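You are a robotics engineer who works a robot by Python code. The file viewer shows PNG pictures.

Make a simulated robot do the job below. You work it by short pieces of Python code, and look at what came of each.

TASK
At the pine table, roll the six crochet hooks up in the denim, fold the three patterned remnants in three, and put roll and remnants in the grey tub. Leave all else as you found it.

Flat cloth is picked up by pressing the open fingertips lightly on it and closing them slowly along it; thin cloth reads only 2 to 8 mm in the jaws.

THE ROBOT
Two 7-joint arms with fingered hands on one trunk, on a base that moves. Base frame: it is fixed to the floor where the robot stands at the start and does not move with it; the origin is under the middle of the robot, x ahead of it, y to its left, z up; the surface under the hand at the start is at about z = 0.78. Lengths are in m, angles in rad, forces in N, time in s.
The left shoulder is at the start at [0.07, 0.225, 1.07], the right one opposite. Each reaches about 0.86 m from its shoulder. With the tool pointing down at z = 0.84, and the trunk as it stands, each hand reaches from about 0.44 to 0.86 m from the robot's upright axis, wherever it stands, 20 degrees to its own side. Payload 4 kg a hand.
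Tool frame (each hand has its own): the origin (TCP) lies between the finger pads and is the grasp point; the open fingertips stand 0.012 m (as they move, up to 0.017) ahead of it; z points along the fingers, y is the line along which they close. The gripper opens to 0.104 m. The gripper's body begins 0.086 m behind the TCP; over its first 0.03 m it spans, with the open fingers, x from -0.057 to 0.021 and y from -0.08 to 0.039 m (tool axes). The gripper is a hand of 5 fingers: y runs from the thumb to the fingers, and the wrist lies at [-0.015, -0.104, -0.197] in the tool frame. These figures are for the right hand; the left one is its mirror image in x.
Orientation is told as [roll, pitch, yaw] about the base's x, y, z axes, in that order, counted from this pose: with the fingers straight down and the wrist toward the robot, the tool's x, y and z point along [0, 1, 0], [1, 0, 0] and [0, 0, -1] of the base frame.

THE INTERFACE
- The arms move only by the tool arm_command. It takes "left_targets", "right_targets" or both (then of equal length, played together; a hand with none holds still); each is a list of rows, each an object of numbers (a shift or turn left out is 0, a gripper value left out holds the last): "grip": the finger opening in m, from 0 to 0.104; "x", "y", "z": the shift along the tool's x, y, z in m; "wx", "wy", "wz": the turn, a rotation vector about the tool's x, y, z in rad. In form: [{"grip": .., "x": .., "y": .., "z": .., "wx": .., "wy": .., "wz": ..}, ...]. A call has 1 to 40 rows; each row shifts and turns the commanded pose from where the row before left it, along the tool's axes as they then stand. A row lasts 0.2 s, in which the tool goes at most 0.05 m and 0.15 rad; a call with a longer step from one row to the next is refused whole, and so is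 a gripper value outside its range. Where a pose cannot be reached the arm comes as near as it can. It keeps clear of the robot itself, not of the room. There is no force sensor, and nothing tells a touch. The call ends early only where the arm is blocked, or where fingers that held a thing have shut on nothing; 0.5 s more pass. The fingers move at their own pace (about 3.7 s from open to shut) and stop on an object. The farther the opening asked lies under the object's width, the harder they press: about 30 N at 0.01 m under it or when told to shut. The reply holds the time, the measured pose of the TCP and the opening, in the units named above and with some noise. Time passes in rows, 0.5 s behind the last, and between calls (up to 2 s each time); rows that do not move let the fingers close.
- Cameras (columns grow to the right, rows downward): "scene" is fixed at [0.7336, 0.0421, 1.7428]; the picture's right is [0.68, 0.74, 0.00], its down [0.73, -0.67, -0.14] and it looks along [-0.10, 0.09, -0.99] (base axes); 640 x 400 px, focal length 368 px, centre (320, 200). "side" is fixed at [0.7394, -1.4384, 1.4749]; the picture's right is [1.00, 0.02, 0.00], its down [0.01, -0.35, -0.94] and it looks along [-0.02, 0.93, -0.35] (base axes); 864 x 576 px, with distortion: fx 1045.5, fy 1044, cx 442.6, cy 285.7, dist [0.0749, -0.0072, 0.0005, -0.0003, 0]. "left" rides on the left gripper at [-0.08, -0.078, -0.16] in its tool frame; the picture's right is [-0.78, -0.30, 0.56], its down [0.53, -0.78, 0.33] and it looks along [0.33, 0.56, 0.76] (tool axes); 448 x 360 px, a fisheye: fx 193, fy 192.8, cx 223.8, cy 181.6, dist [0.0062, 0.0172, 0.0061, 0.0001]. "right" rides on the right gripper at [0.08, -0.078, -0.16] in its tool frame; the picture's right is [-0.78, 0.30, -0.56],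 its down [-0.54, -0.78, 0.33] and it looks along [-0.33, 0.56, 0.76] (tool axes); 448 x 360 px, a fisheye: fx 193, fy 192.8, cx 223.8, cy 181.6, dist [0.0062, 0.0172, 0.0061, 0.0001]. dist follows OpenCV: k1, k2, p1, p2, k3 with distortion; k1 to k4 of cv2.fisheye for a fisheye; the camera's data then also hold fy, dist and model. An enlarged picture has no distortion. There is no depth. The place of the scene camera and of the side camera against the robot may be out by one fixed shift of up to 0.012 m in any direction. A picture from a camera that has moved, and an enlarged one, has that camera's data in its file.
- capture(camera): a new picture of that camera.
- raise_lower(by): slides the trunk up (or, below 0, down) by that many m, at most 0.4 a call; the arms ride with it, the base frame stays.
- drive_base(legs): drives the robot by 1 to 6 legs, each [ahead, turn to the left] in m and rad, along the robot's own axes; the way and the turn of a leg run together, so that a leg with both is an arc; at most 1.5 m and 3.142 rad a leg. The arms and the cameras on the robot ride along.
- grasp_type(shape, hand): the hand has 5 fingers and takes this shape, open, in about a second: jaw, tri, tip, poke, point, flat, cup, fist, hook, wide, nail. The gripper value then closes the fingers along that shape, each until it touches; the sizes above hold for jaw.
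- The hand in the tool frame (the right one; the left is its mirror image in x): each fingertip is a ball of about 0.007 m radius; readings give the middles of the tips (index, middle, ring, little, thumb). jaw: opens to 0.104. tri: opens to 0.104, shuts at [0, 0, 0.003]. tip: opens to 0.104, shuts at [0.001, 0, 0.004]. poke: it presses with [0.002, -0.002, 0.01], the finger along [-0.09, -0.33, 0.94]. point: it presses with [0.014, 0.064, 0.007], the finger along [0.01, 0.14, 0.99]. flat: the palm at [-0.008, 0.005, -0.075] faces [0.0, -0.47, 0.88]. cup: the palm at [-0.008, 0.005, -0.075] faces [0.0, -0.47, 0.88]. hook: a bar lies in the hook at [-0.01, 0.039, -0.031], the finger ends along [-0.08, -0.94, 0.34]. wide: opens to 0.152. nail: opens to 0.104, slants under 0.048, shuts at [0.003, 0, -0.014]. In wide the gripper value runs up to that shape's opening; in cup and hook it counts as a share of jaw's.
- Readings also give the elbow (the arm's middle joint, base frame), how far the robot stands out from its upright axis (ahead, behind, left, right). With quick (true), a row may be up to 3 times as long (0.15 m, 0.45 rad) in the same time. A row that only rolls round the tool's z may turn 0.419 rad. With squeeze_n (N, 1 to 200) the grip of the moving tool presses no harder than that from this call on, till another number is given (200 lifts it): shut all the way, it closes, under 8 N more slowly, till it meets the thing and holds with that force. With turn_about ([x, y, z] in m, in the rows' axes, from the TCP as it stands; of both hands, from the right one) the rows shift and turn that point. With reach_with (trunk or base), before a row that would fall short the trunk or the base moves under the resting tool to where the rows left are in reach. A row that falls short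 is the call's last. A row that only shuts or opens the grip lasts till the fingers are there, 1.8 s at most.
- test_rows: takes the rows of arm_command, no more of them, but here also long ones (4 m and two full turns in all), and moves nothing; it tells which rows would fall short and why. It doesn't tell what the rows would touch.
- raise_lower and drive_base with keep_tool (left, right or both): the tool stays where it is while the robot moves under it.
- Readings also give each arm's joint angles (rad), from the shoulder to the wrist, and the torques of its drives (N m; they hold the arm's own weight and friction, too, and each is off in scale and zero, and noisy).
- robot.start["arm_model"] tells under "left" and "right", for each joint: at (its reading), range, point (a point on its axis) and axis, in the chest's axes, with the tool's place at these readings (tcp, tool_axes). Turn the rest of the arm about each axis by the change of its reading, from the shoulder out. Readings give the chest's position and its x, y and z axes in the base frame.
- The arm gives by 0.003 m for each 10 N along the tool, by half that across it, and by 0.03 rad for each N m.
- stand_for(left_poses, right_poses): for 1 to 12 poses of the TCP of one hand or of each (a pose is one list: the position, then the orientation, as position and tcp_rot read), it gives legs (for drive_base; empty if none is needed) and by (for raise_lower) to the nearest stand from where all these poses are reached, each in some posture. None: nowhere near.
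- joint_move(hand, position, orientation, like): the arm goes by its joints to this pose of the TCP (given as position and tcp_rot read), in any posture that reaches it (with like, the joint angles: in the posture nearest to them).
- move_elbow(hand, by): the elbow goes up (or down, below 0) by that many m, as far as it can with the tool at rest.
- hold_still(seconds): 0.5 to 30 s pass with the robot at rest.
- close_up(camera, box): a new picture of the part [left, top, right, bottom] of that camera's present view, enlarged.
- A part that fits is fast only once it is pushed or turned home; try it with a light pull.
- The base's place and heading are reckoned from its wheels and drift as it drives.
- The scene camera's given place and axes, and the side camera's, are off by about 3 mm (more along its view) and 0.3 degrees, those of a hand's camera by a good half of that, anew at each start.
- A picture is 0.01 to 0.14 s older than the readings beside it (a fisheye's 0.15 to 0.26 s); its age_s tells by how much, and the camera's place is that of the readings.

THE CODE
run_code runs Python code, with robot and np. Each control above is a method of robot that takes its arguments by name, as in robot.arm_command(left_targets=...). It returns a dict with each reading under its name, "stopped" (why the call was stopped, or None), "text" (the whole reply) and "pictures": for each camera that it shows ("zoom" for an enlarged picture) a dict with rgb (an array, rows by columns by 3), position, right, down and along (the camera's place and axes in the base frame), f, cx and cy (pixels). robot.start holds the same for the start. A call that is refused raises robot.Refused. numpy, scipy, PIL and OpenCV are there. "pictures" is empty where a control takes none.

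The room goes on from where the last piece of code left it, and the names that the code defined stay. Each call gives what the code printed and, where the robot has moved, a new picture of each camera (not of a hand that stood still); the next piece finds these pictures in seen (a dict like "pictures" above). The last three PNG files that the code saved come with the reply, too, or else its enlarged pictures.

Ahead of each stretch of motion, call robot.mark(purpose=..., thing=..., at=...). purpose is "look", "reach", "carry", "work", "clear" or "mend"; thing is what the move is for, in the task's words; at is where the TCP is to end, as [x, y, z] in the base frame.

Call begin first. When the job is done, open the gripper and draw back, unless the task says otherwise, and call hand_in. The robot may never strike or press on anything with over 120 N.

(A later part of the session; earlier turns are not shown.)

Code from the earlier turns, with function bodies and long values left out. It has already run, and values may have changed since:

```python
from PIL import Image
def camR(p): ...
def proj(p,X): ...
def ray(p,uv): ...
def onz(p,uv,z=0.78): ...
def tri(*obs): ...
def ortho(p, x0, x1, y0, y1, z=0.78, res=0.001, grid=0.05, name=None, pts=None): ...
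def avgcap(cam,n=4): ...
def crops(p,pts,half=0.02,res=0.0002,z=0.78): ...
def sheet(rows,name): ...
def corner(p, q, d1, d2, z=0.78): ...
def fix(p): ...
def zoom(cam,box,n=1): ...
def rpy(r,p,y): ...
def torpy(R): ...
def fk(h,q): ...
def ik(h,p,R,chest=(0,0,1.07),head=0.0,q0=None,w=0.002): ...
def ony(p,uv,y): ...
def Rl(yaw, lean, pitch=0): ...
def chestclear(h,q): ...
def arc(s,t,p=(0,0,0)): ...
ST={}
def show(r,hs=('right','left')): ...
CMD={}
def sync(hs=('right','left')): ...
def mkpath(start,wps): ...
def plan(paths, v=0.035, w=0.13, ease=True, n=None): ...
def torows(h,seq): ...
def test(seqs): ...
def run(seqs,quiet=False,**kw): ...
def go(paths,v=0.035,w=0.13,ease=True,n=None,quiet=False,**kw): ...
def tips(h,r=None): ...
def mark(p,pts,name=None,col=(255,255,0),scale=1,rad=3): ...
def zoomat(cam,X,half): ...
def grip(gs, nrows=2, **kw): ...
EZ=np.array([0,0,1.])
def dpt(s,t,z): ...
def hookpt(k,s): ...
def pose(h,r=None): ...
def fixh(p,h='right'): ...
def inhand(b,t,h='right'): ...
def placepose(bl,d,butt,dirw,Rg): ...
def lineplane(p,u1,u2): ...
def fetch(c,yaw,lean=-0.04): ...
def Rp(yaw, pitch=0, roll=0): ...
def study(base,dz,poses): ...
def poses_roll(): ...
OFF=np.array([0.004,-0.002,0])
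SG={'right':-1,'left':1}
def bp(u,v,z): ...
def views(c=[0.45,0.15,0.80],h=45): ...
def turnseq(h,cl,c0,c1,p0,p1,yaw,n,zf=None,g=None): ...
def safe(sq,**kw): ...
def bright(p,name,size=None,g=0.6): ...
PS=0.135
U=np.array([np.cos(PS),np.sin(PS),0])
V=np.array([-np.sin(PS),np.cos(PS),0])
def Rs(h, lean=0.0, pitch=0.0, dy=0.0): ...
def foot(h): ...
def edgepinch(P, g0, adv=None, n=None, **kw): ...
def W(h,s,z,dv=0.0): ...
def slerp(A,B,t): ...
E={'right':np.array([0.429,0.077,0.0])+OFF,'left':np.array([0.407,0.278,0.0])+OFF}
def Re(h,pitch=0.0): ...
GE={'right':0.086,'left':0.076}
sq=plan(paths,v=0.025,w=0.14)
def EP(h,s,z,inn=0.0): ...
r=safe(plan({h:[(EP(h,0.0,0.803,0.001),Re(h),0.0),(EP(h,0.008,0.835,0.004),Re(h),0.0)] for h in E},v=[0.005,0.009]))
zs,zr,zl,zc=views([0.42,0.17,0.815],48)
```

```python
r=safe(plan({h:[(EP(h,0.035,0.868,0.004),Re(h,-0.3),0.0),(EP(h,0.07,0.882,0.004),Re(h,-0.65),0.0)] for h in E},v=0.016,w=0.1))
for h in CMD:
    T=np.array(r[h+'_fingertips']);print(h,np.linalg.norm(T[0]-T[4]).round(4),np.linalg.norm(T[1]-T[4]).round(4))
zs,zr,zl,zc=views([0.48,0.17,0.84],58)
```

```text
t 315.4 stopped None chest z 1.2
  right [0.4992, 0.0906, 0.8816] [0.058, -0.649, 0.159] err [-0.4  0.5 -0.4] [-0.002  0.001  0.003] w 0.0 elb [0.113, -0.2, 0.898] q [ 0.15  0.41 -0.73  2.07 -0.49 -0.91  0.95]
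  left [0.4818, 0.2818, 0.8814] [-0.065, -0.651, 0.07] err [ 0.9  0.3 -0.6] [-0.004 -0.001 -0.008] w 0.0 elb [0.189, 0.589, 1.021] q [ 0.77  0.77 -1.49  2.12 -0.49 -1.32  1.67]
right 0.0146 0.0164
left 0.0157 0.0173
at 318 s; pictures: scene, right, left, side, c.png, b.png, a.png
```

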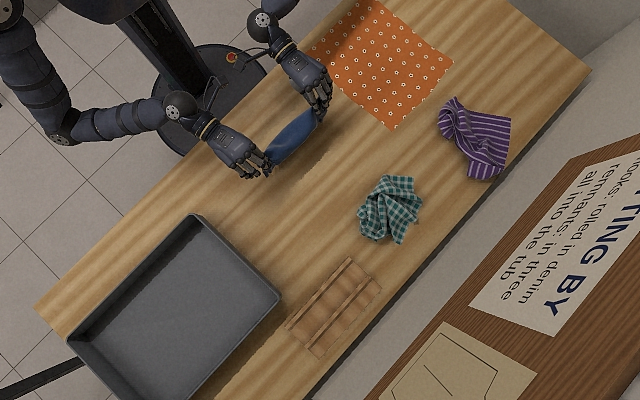

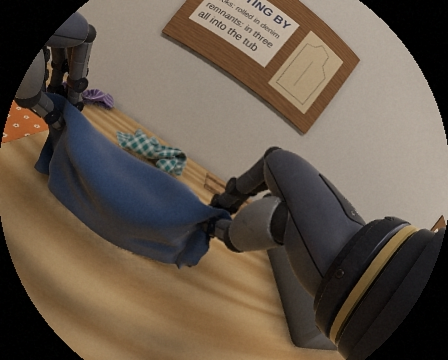

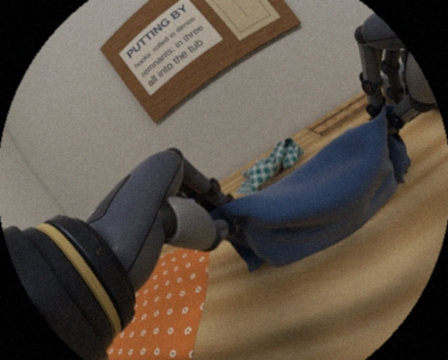

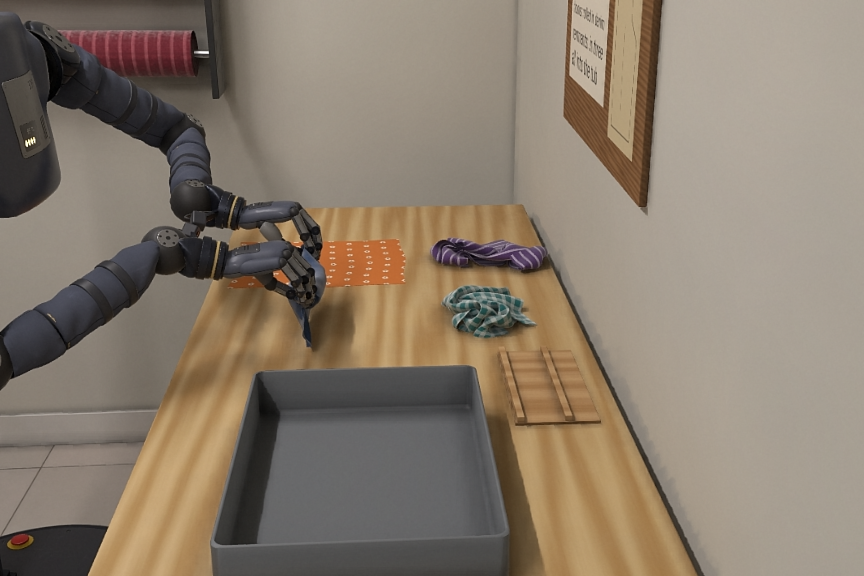

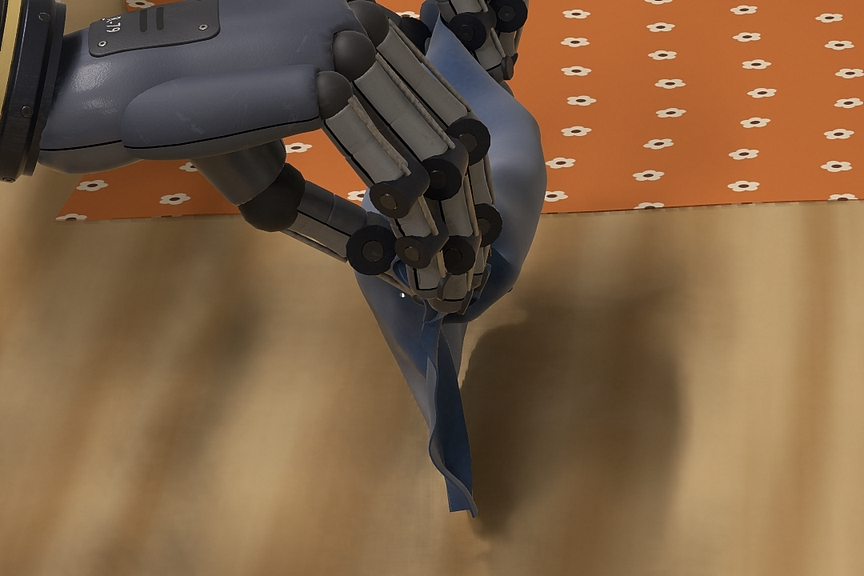

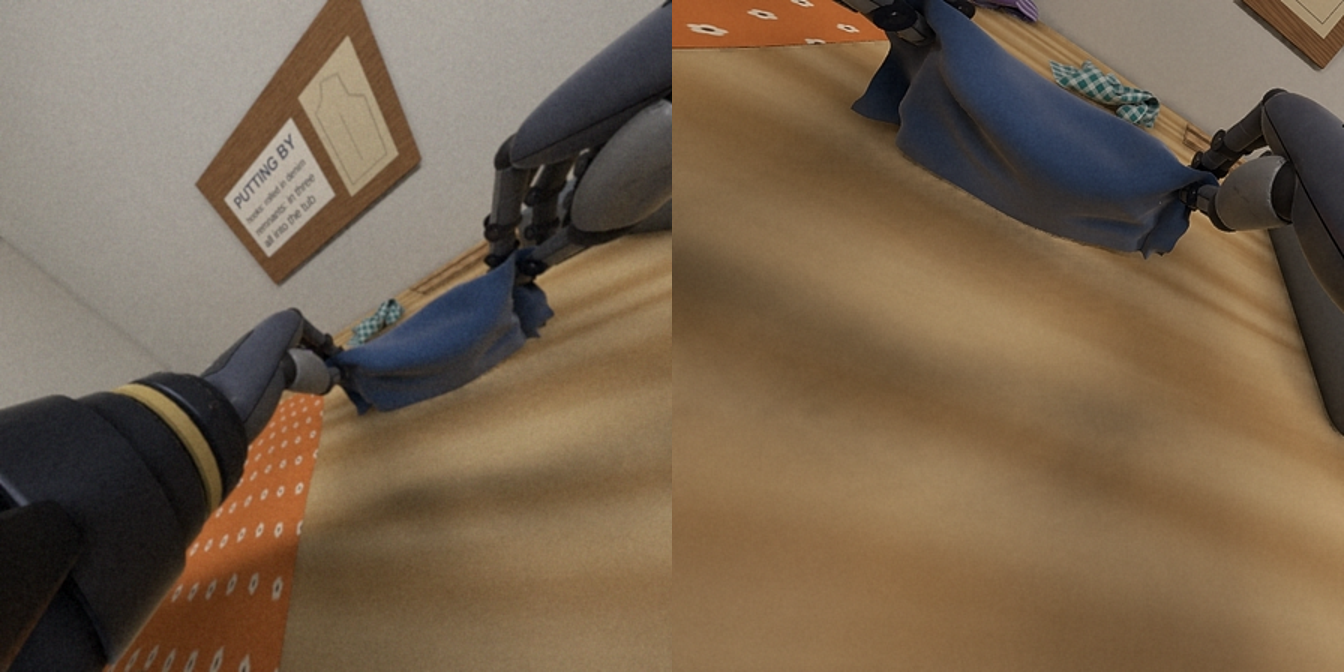

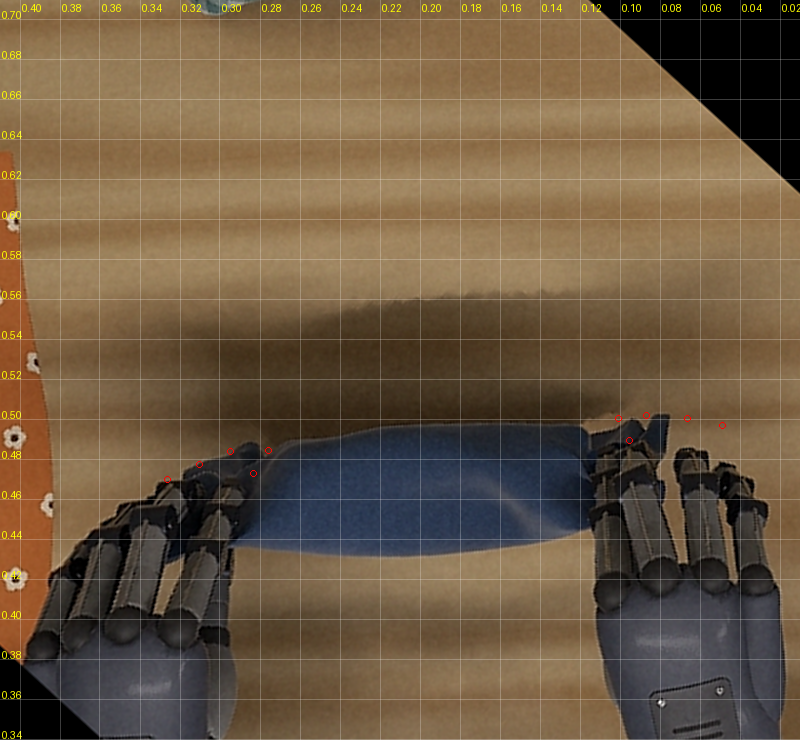

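```python
wp=[(0.061,0.868,-0.65),(0.036,0.849,-0.6),(0.010,0.826,-0.4),(0.004,0.808,-0.05)]
r=safe(plan({h:[(EP(h,s,z,0.003),Re(h,p),0.0) for s,z,p in wp] for h in E},v=0.013,w=0.1))
for h in CMD:
    T=np.array(r[h+'_fingertips']);print(h,np.linalg.norm(T[0]-T[4]).round(4),np.linalg.norm(T[1]-T[4]).round(4))
zs,zr,zl,zc=views([0.44,0.17,0.805],48)
```

```text
t 324.0 stopped None chest z 1.2007
  right [0.4342, 0.0802, 0.808] [0.061, -0.052, 0.154] err [-0.1 -0.   0. ] [ 0.001 -0.002 -0.001] w 0.0 elb [0.142, -0.197, 0.905] q [ 0.25  0.4  -0.73  2.05  0.06 -1.38  0.76]
  left [0.4161, 0.2737, 0.8078] [-0.059, -0.045, 0.072] err [ 0.7  0.1 -0.2] [ 0.001  0.005 -0.003] w 0.0 elb [0.198, 0.584, 1.025] q [ 0.8   0.75 -1.41  2.11  0.22 -1.35  1.47]
right 0.0146 0.0164
left 0.0157 0.0173
at 327 s; pictures: scene, right, left, side, c.png, b.png, a.png
```

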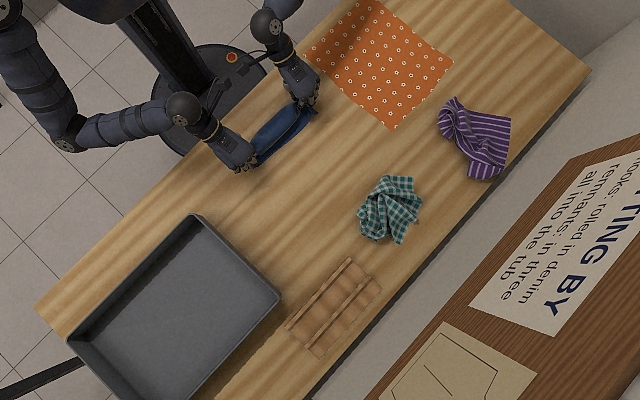

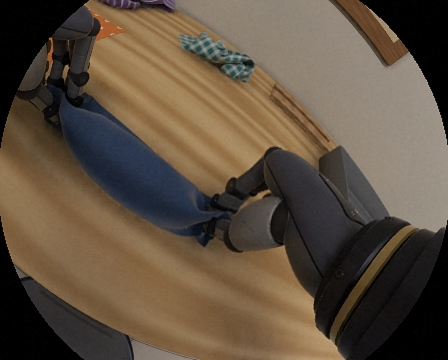

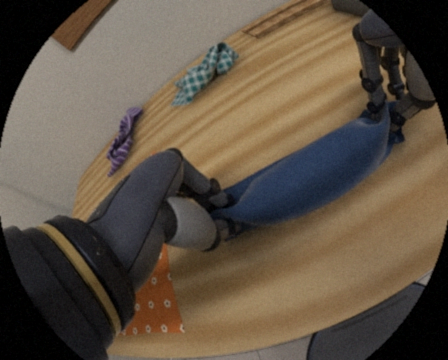

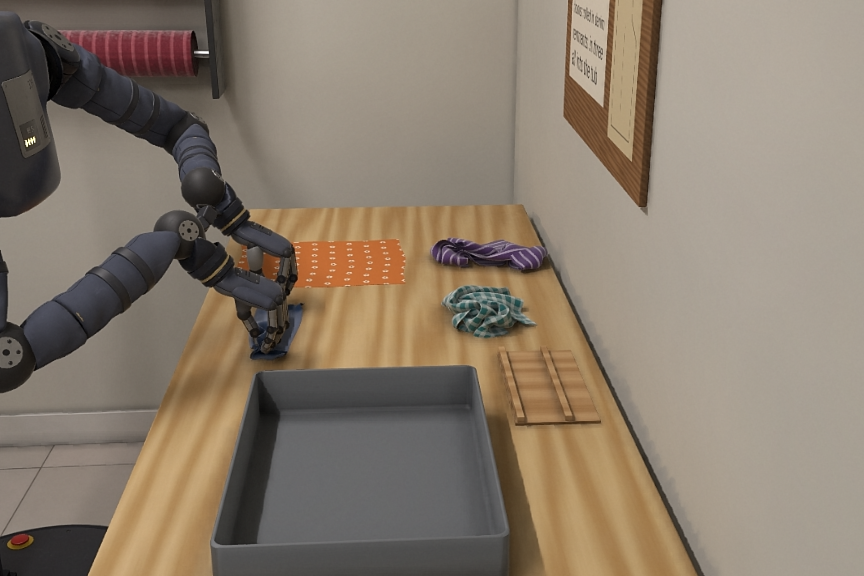

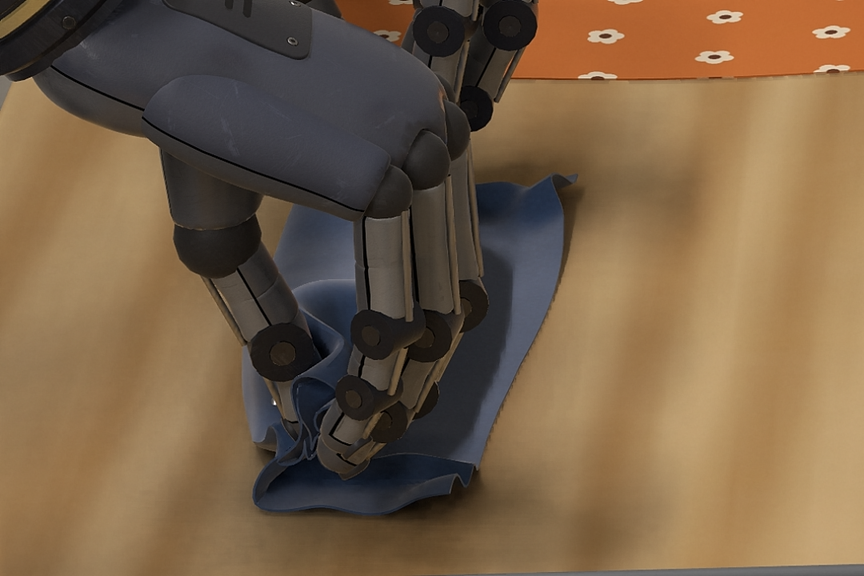

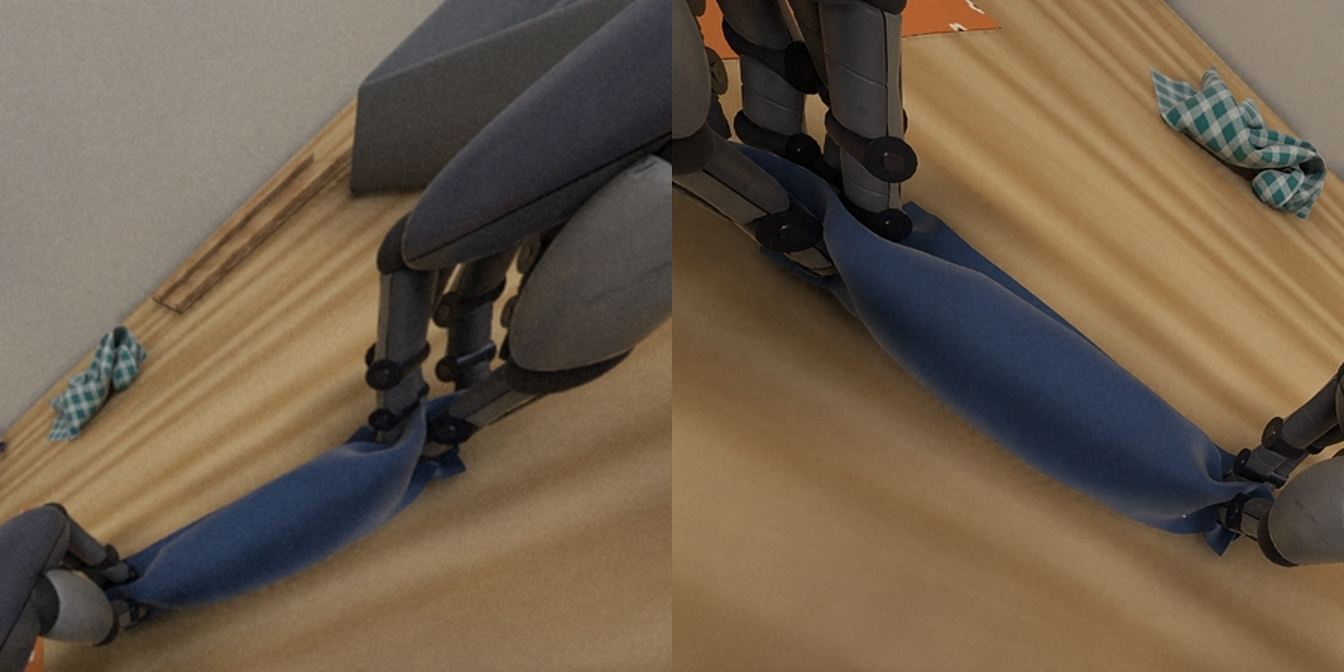

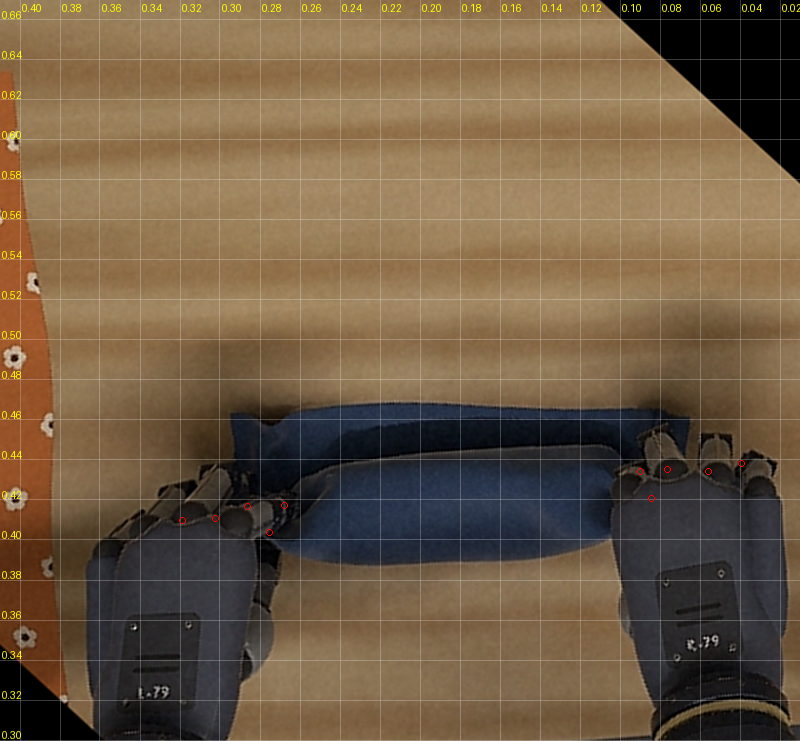

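```python
wp=[(0.014,0.806,0.35),(0.024,0.805,0.75)]
sq=plan({h:[(EP(h,s,z,0.003),Re(h,p),0.0) for s,z,p in wp] for h in E},v=0.013,w=0.1)
print(test(sq))
r=safe(sq)
zs,zr,zl,zc=views([0.45,0.17,0.805],48)
```

```text
every row is in reach
left fingertips at the last pose, as now bent (base frame): [[0.437, 0.268, 0.798], [0.435, 0.287, 0.797], [0.432, 0.303, 0.803], [0.44, 0.321, 0.81], [0.427, 0.276, 0.808]]
right fingertips at the last pose, as now bent (base frame): [[0.453, 0.09, 0.798], [0.454, 0.076, 0.799], [0.457, 0.056, 0.804], [0.469, 0.041, 0.811], [0.444, 0.084, 0.808]]
t 329.5 stopped None chest z 1.2009
  right [0.4542, 0.0832, 0.8051] [0.056, 0.749, 0.152] err [0.1 0.3 0.1] [-0.003 -0.001 -0.   ] w 0.0 elb [0.278, -0.13, 0.97] q [ 0.74  0.21 -0.77  1.35  0.73 -1.84  0.64]
  left [0.4359, 0.2762, 0.8044] [-0.061, 0.75, 0.068] err [ 0.7 -0.1 -0.6] [-0.001 -0.    -0.006] w 0.0 elb [0.272, 0.525, 1.051] q [ 1.02  0.52 -1.3   1.46  1.22 -1.52  0.94]
at 333 s; pictures: scene, right, left, side, c.png, b.png, a.png
```

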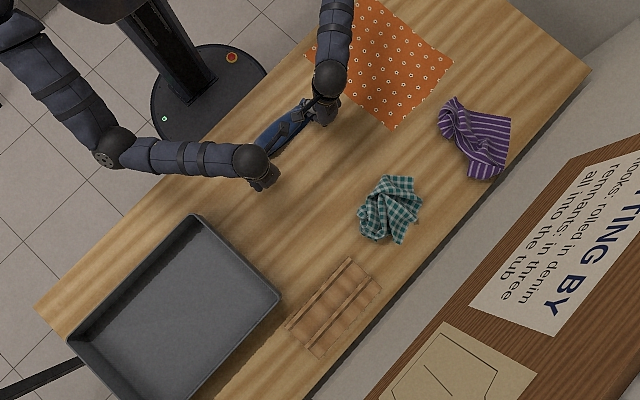

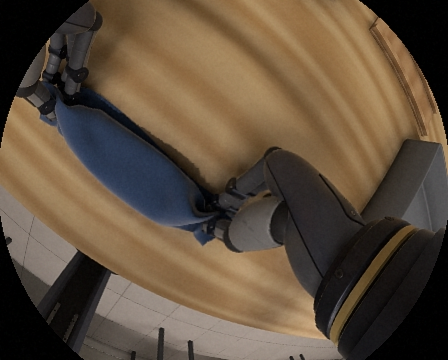

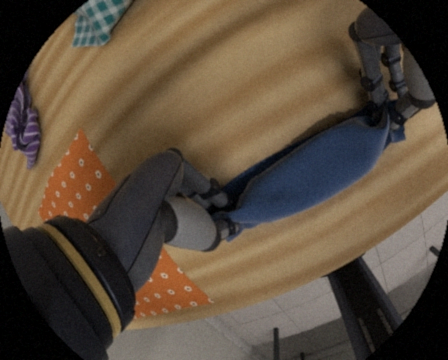

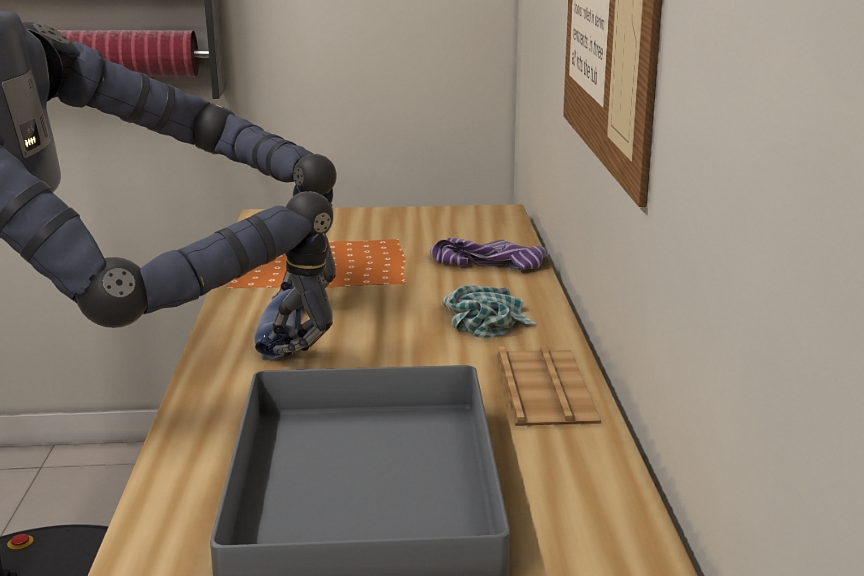

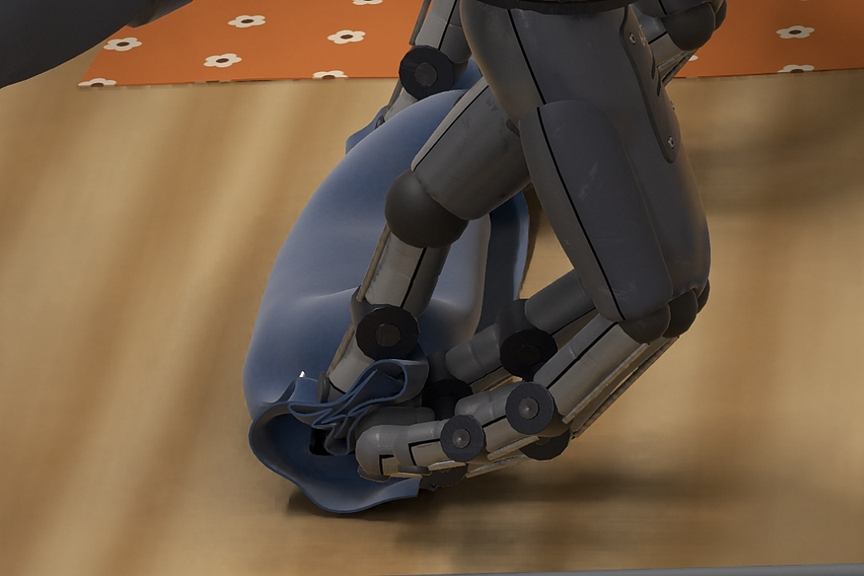

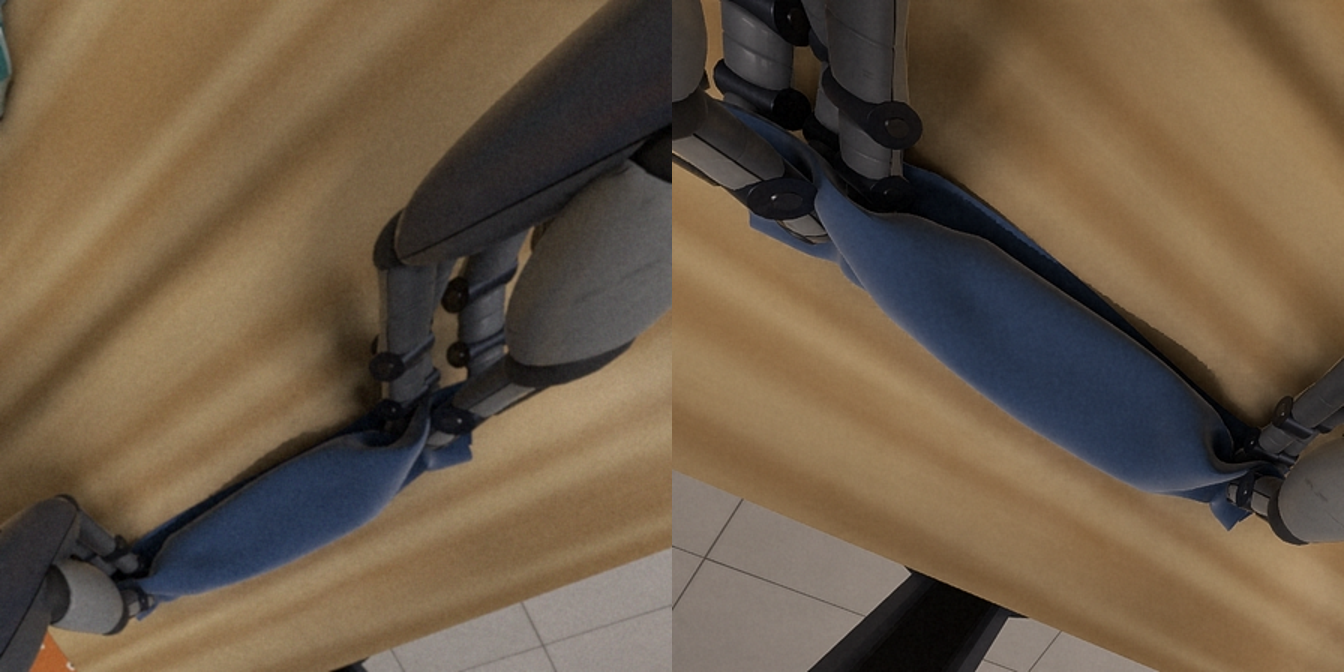

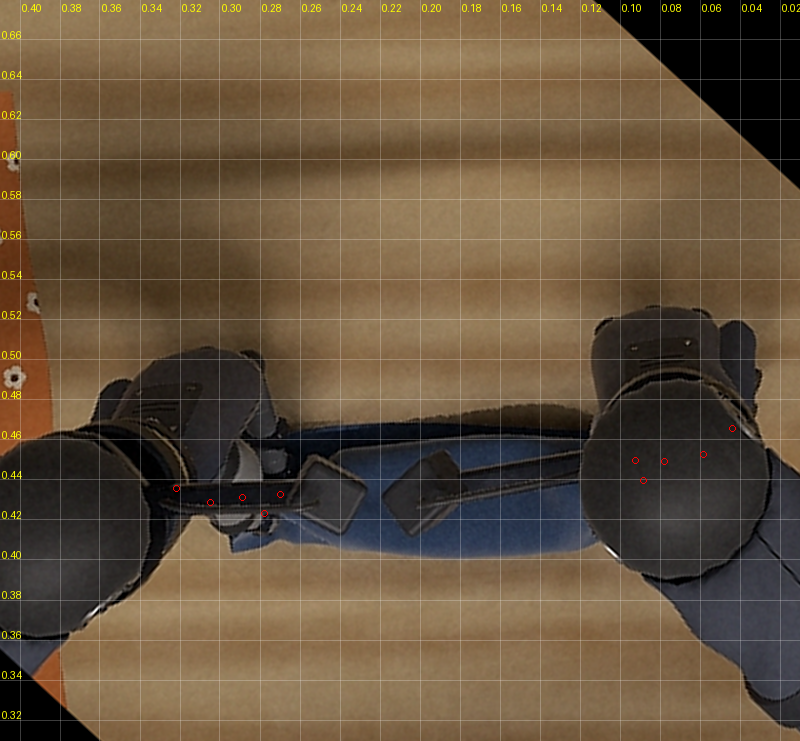

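```python
robot.mark(purpose='clear',thing='denim roll',at=[0.46,0.176,0.88])
seq={}
for h in E:
    L=[(EP(h,0.022,0.808,0.003),Re(h,0.74),0.034),(EP(h,0.020,0.811,0.003),Re(h,0.72),0.034),(EP(h,0.019,0.814,0.003),Re(h,0.70),0.034),(EP(h,0.018,0.816,0.003),Re(h,0.68),0.034),(EP(h,0.018,0.817,0.001),Re(h,0.66),0.034),
       (EP(h,0.019,0.817,-0.008),Re(h,0.64),0.034),(EP(h,0.021,0.818,-0.022),Re(h,0.60),0.034),(EP(h,0.024,0.822,-0.037),Re(h,0.53),0.034),(EP(h,0.027,0.835,-0.047),Re(h,0.43),0.034),(EP(h,0.028,0.855,-0.052),Re(h,0.31),0.034),(EP(h,0.028,0.875,-0.054),Re(h,0.2),0.034)]
    seq[h]=L
r=safe(seq)
zs,zr,zl,zc=views([0.44,0.17,0.80],48)
```

```text
t 336.4 stopped None chest z 1.1997
  right [0.4662, 0.0275, 0.875] [0.063, 0.197, 0.155] err [0.4 0.5 0. ] [ 0.003 -0.003 -0.001] w 0.0336 elb [0.224, -0.227, 0.961] q [ 0.57  0.51 -0.66  1.98  0.56 -1.66  0.72]
  left [0.4332, 0.3334, 0.874] [-0.063, 0.201, 0.07] err [ 1.7  0.1 -1. ] [-0.003  0.001 -0.004] w 0.0345 elb [0.202, 0.619, 1.086] q [ 1.    0.89 -1.27  2.07  0.8  -1.37  1.2 ]
at 336 s; pictures: scene, right, left, side, c.png, b.png, a.png
```

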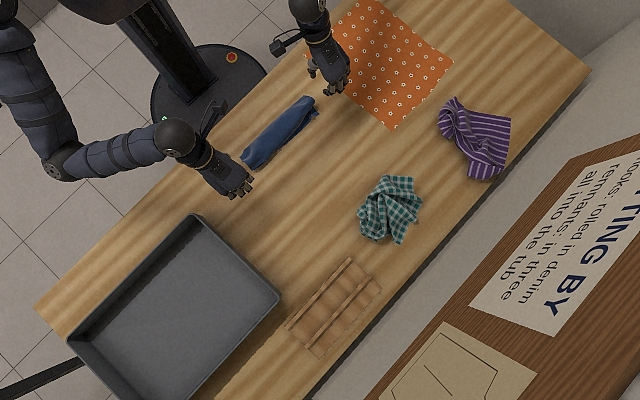

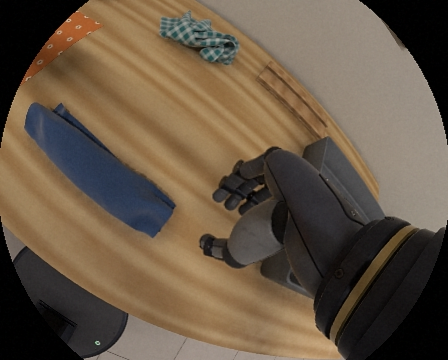

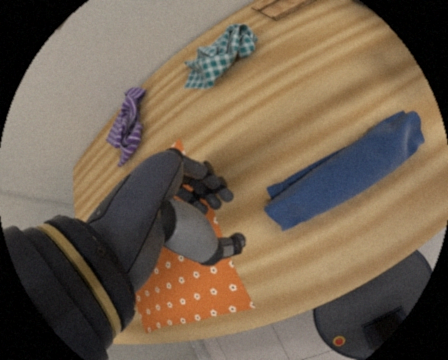

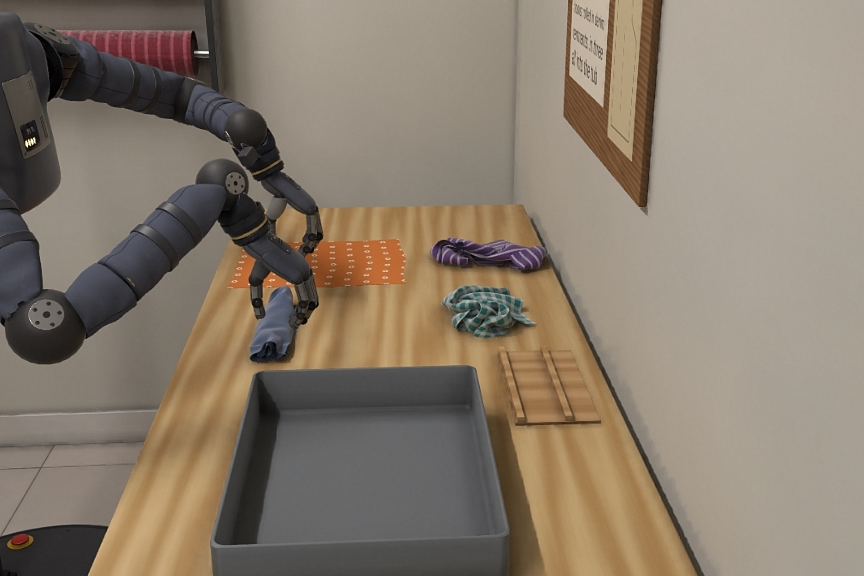

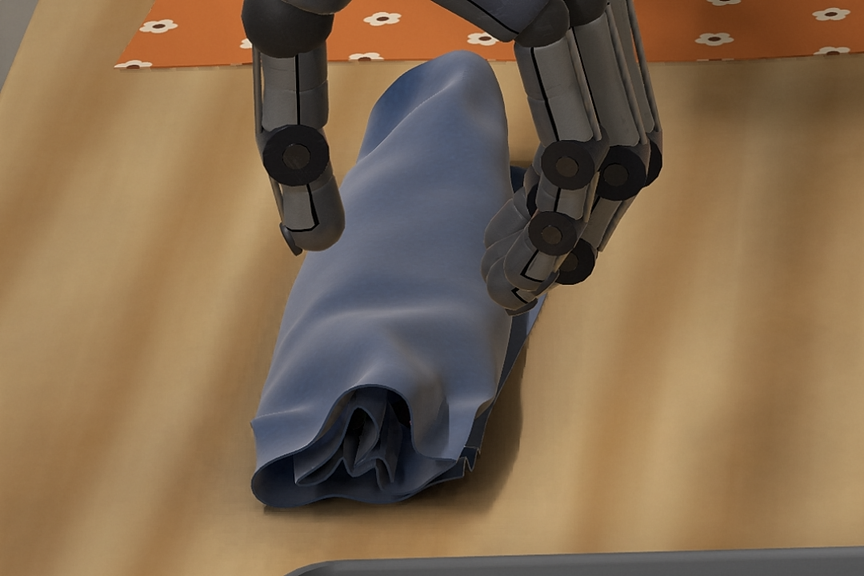

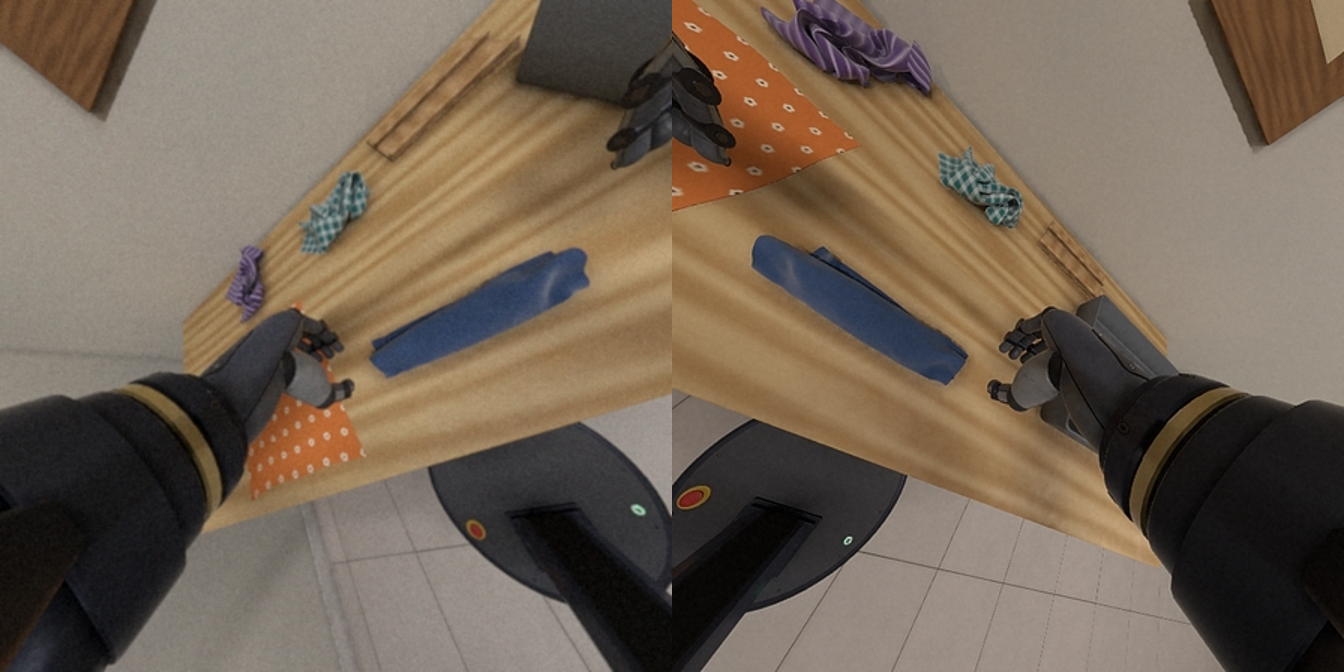

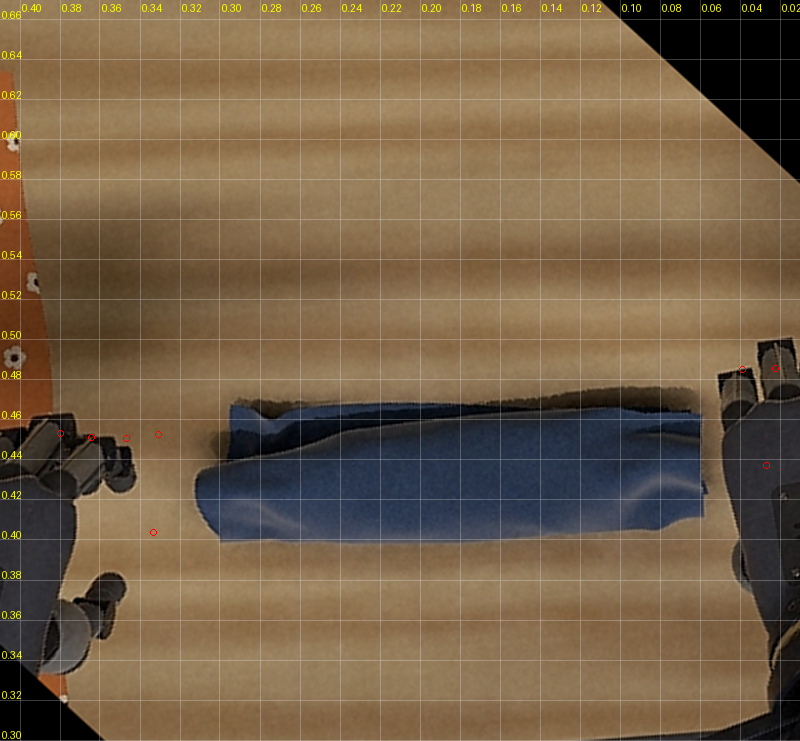

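```python
def avgz(cam,X,half,n=3):
    ps=[zoomat(cam,X,half) for _ in range(n)]
    q=dict(ps[0]);q['rgb']=np.mean([p['rgb'] for p in ps],0).astype(np.uint8);return q
ZO=avgz('scene',[0.46,0.54,0.78],75);ortho(ZO,0.25,0.68,0.34,0.72,z=0.781,res=0.0005,grid=0.02,name='a.png')
ZG=avgz('scene',[0.775,0.27,0.79],42);ZP=avgz('scene',[0.78,0.575,0.79],48)
sheet([[ortho(ZG,0.66,0.90,0.15,0.39,z=0.79,res=0.0003,grid=0.02),ortho(ZP,0.65,0.89,0.455,0.695,z=0.79,res=0.0003,grid=0.02)]],'b.png')
DG=avgz('side',[0.78,0.27,0.80],36);DP=avgz('side',[0.78,0.575,0.80],42)
sheet([[Image.fromarray(DG['rgb']),Image.fromarray(DP['rgb'])]],'c.png')
```

```text
at 336 s; pictures: a.png, b.png, c.png
```

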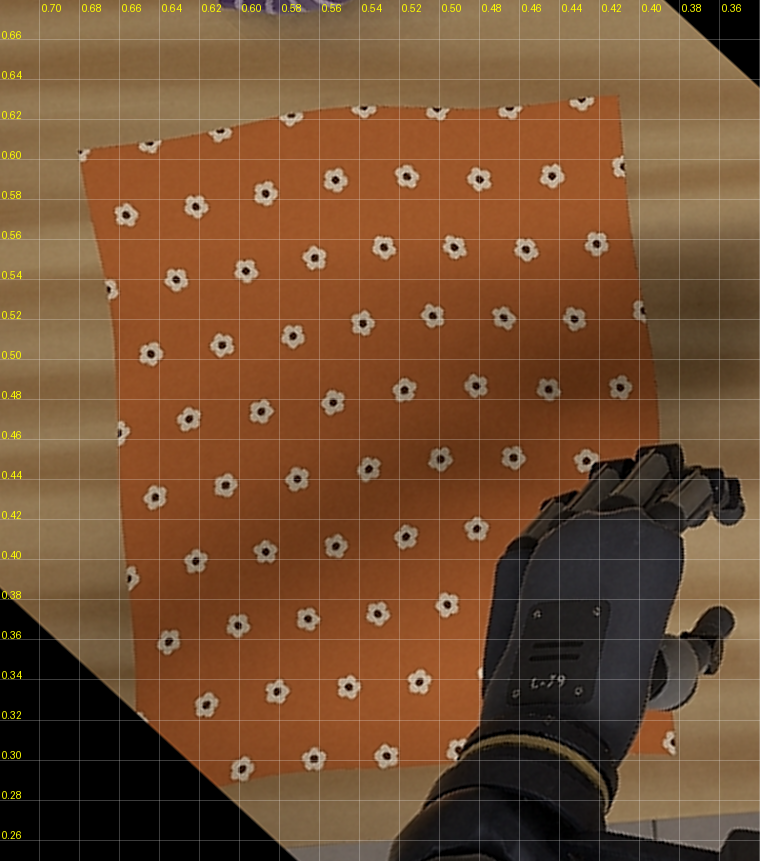

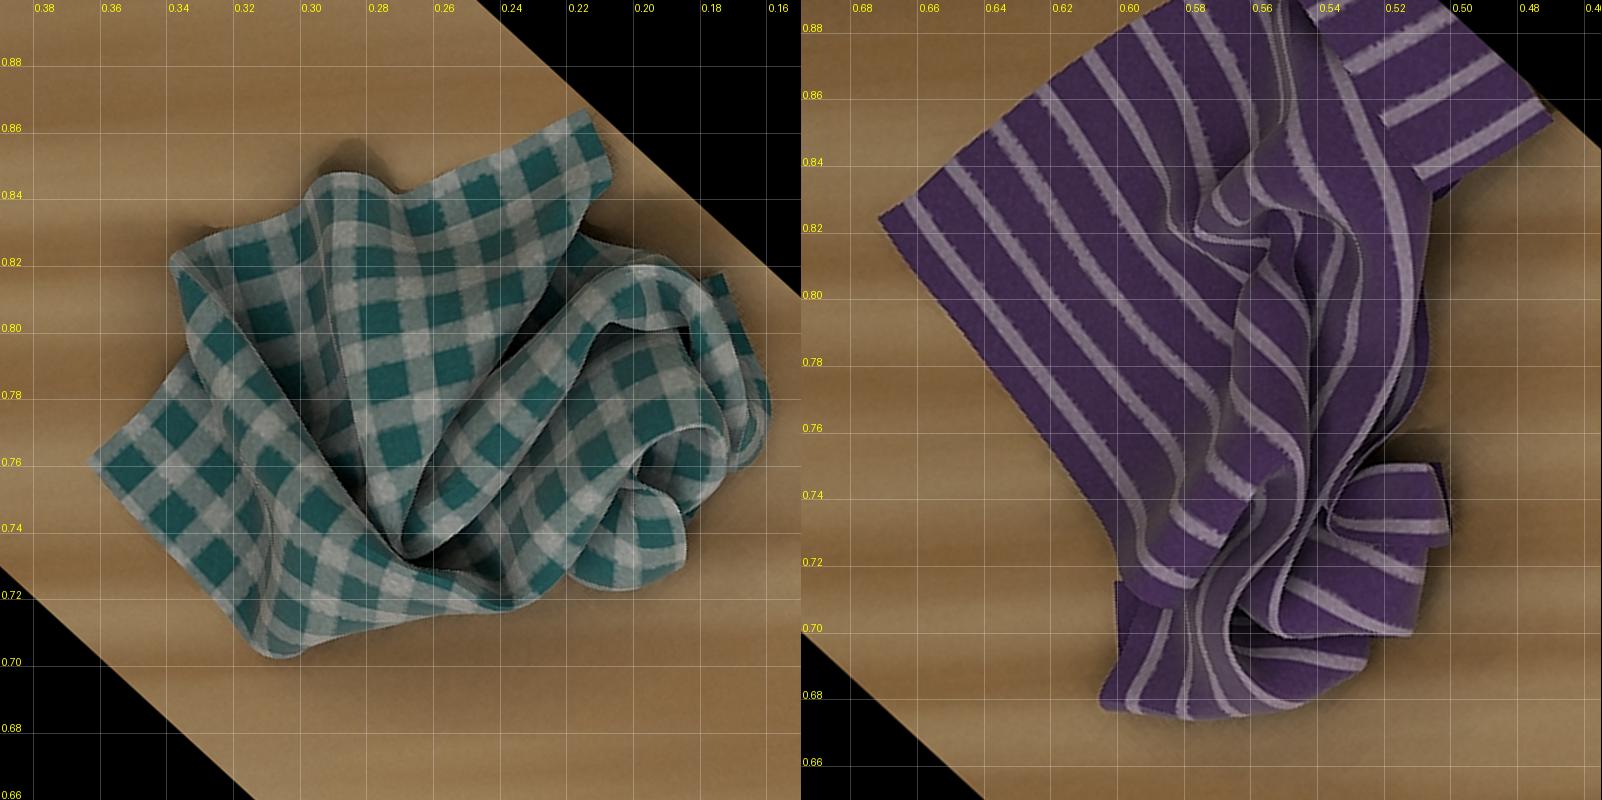

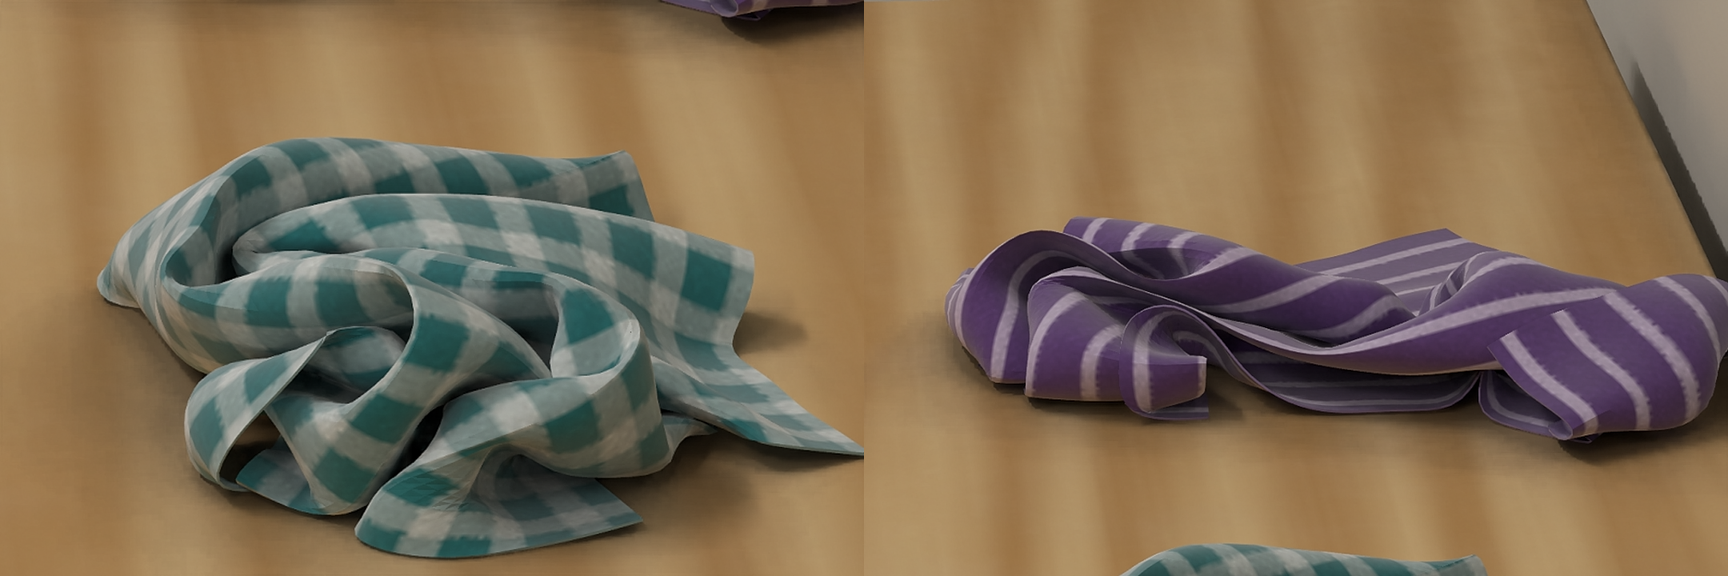

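```python
ZO2=avgz('scene',[0.30,0.63,0.78],30);ortho(ZO2,0.24,0.38,0.56,0.70,z=0.781,res=0.0003,grid=0.02,name='a.png')
def frame(ps):
    global PS,U,V
    PS=ps;U=np.array([np.cos(ps),np.sin(ps),0]);V=np.array([-np.sin(ps),np.cos(ps),0])
frame(0.094)
OC=np.array([0.456,0.530,0])
for d in [0.43,0.46]:
    b=OC-U*d;print('base',b.round(3))
    study((b[0],b[1],PS),0.13,{h:[(nm,OC+U*s+V*SG[h]*0.105+EZ*z,Rs(h,l)) for nm,s,z,l in [('near',-0.147,0.79,0),('top',-0.055,0.89,0.4),('end1',0.04,0.825,0.9),('far',0.145,0.79,0),('top2',0.055,0.89,-0.45),('end2',-0.04,0.82,-1.0)]] for h in ('right','left')})
```

```text
base [0.028 0.49  0.   ]
   right near [ 1.07  1.   -1.85  2.25  1.05 -0.6  -0.26] err 0.0 0.0 clear 0.18 elbz 1.1
   right top [ 1.18  0.85 -1.49  1.85  1.97 -1.12 -0.64] err 0.0 0.0 clear 0.29 elbz 1.11
   right end1 [ 1.09  0.26 -1.42  0.6   2.2  -1.74 -0.99] err 0.0 0.0 clear 0.26 elbz 1.05
   right far [ 1.08  0.51 -1.36  1.13  1.81 -1.03 -1.19] err 0.0 0.0 clear 0.28 elbz 1.06
   right top2 [ 0.91  0.9  -1.2   2.05  1.13 -0.84 -0.65] err 0.0 0.0 clear 0.26 elbz 1.07
   right end2 [-0.17  0.81 -0.71  2.27  0.01 -0.47 -0.71] err 0.0 0.0 clear 0.15 elbz 0.96
   left near [ 0.57  1.   -1.28  2.25  1.09 -0.85 -0.47] err 0.0 0.0 clear 0.18 elbz 1.04
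   left top [ 0.87  0.78 -1.08  1.85  1.78 -1.34 -0.57] err 0.0 0.0 clear 0.28 elbz 1.05
   left end1 [ 1.    0.24 -1.1   0.6   1.91 -1.83 -0.95] err 0.0 0.0 clear 0.24 elbz 1.03
   left far [ 0.92  0.45 -1.04  1.13  1.55 -1.19 -1.17] err 0.0 0.0 clear 0.26 elbz 1.02
   left top2 [ 0.67  0.81 -0.89  2.05  1.09 -1.01 -0.76] err 0.0 0.0 clear 0.25 elbz 1.02
   left end2 [-0.26  0.73 -0.59  2.27  0.18 -0.48 -0.96] err 0.0 0.0 clear 0.15 elbz 0.95
base [-0.002  0.487  0.   ]
   right near [ 1.    0.98 -1.71  2.17  1.2  -0.66 -0.42] err 0.0 0.0 clear 0.2 elbz 1.09
   right top [ 1.15  0.79 -1.41  1.73  1.97 -1.2  -0.68] err 0.0 0.0 clear 0.3 elbz 1.1
   right end1 [ 1.15  0.04 -1.4   0.13  2.13 -1.88 -1.19] err 0.005 0.02 clear 0.24 elbz 1.07
   right far [ 1.09  0.41 -1.32  0.93  1.83 -1.09 -1.29] err 0.0 0.0 clear 0.27 elbz 1.06
   right top2 [ 0.93  0.85 -1.17  1.94  1.2  -0.85 -0.74] err 0.0 0.0 clear 0.27 elbz 1.07
   right end2 [-0.08  0.78 -0.71  2.21  0.14 -0.48 -0.8 ] err 0.0 0.0 clear 0.17 elbz 0.96
   left near [ 0.56  0.95 -1.19  2.17  1.17 -0.91 -0.56] err 0.0 0.0 clear 0.2 elbz 1.03
   left top [ 0.88  0.72 -1.03  1.73  1.77 -1.41 -0.61] err 0.0 0.0 clear 0.29 elbz 1.04
   left end1 [ 1.13  0.03 -1.09  0.13  1.82 -1.9  -1.18] err 0.004 0.02 clear 0.24 elbz 1.07
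   left far [ 0.97  0.36 -1.01  0.93  1.55 -1.23 -1.27] err 0.0 0.0 clear 0.26 elbz 1.03
   left top2 [ 0.69  0.75 -0.86  1.94  1.13 -1.04 -0.84] err 0.0 0.0 clear 0.26 elbz 1.01
   left end2 [-0.17  0.7  -0.6   2.21  0.29 -0.5  -1.02] err 0.0 0.0 clear 0.16 elbz 0.94
at 336 s; pictures: a.png
```

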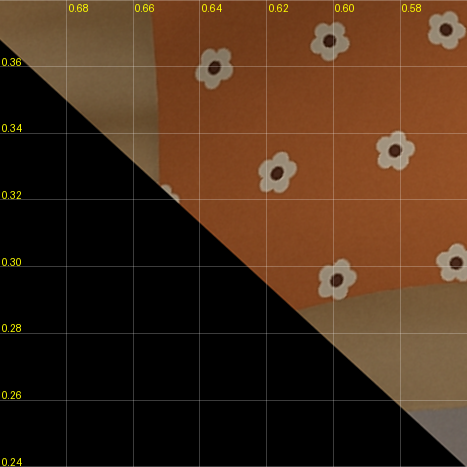

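```python
def base(): return np.array(ST['r']['robot x, y, heading'],float)
def legs_to(x,y,hd,back=False):
    b=base();d=np.array([x,y])-b[:2];a=np.arctan2(d[1],d[0]);s=np.linalg.norm(d)
    if back: a+=np.pi;s=-s
    wrap=lambda t:(t+np.pi)%(2*np.pi)-np.pi
    return [[0.0,float(wrap(a-b[2]))],[float(s),0.0],[0.0,float(wrap(hd-a))]]
robot.mark(purpose='reach',thing='orange flowered remnant',at=[0.31,0.517,0.79])
L=legs_to(0.048,0.491,0.094);print(L)
r=robot.drive_base(legs=L);show(r);sync()
```

```text
[[0.0, 1.2930180807311604], [0.36381518659891043, 0.0], [0.0, -1.25001808073116]]
t 347.8 stopped stopped in leg 3: the robot was blocked (the scanner: something stands in an arm's way); the commanded pose is now the measured one base [0.0483, 0.4955, 0.758] chest [0.048, 0.4957, 1.1998]
  right [0.4984, 0.739, 0.8751] [0.063, 0.199, 0.867] w 0.0336 q [0.569, 0.513, -0.663, 1.981, 0.557, -1.665, 0.719] elb [0.482, 0.389, 0.961]
  left [0.2736, 0.9496, 0.8745] [-0.063, 0.202, 0.78] w 0.0345 q [1.002, 0.894, -1.267, 2.07, 0.808, -1.37, 1.197] elb [-0.088, 1.015, 1.085]
at 348 s; pictures: scene, right, left, side
```

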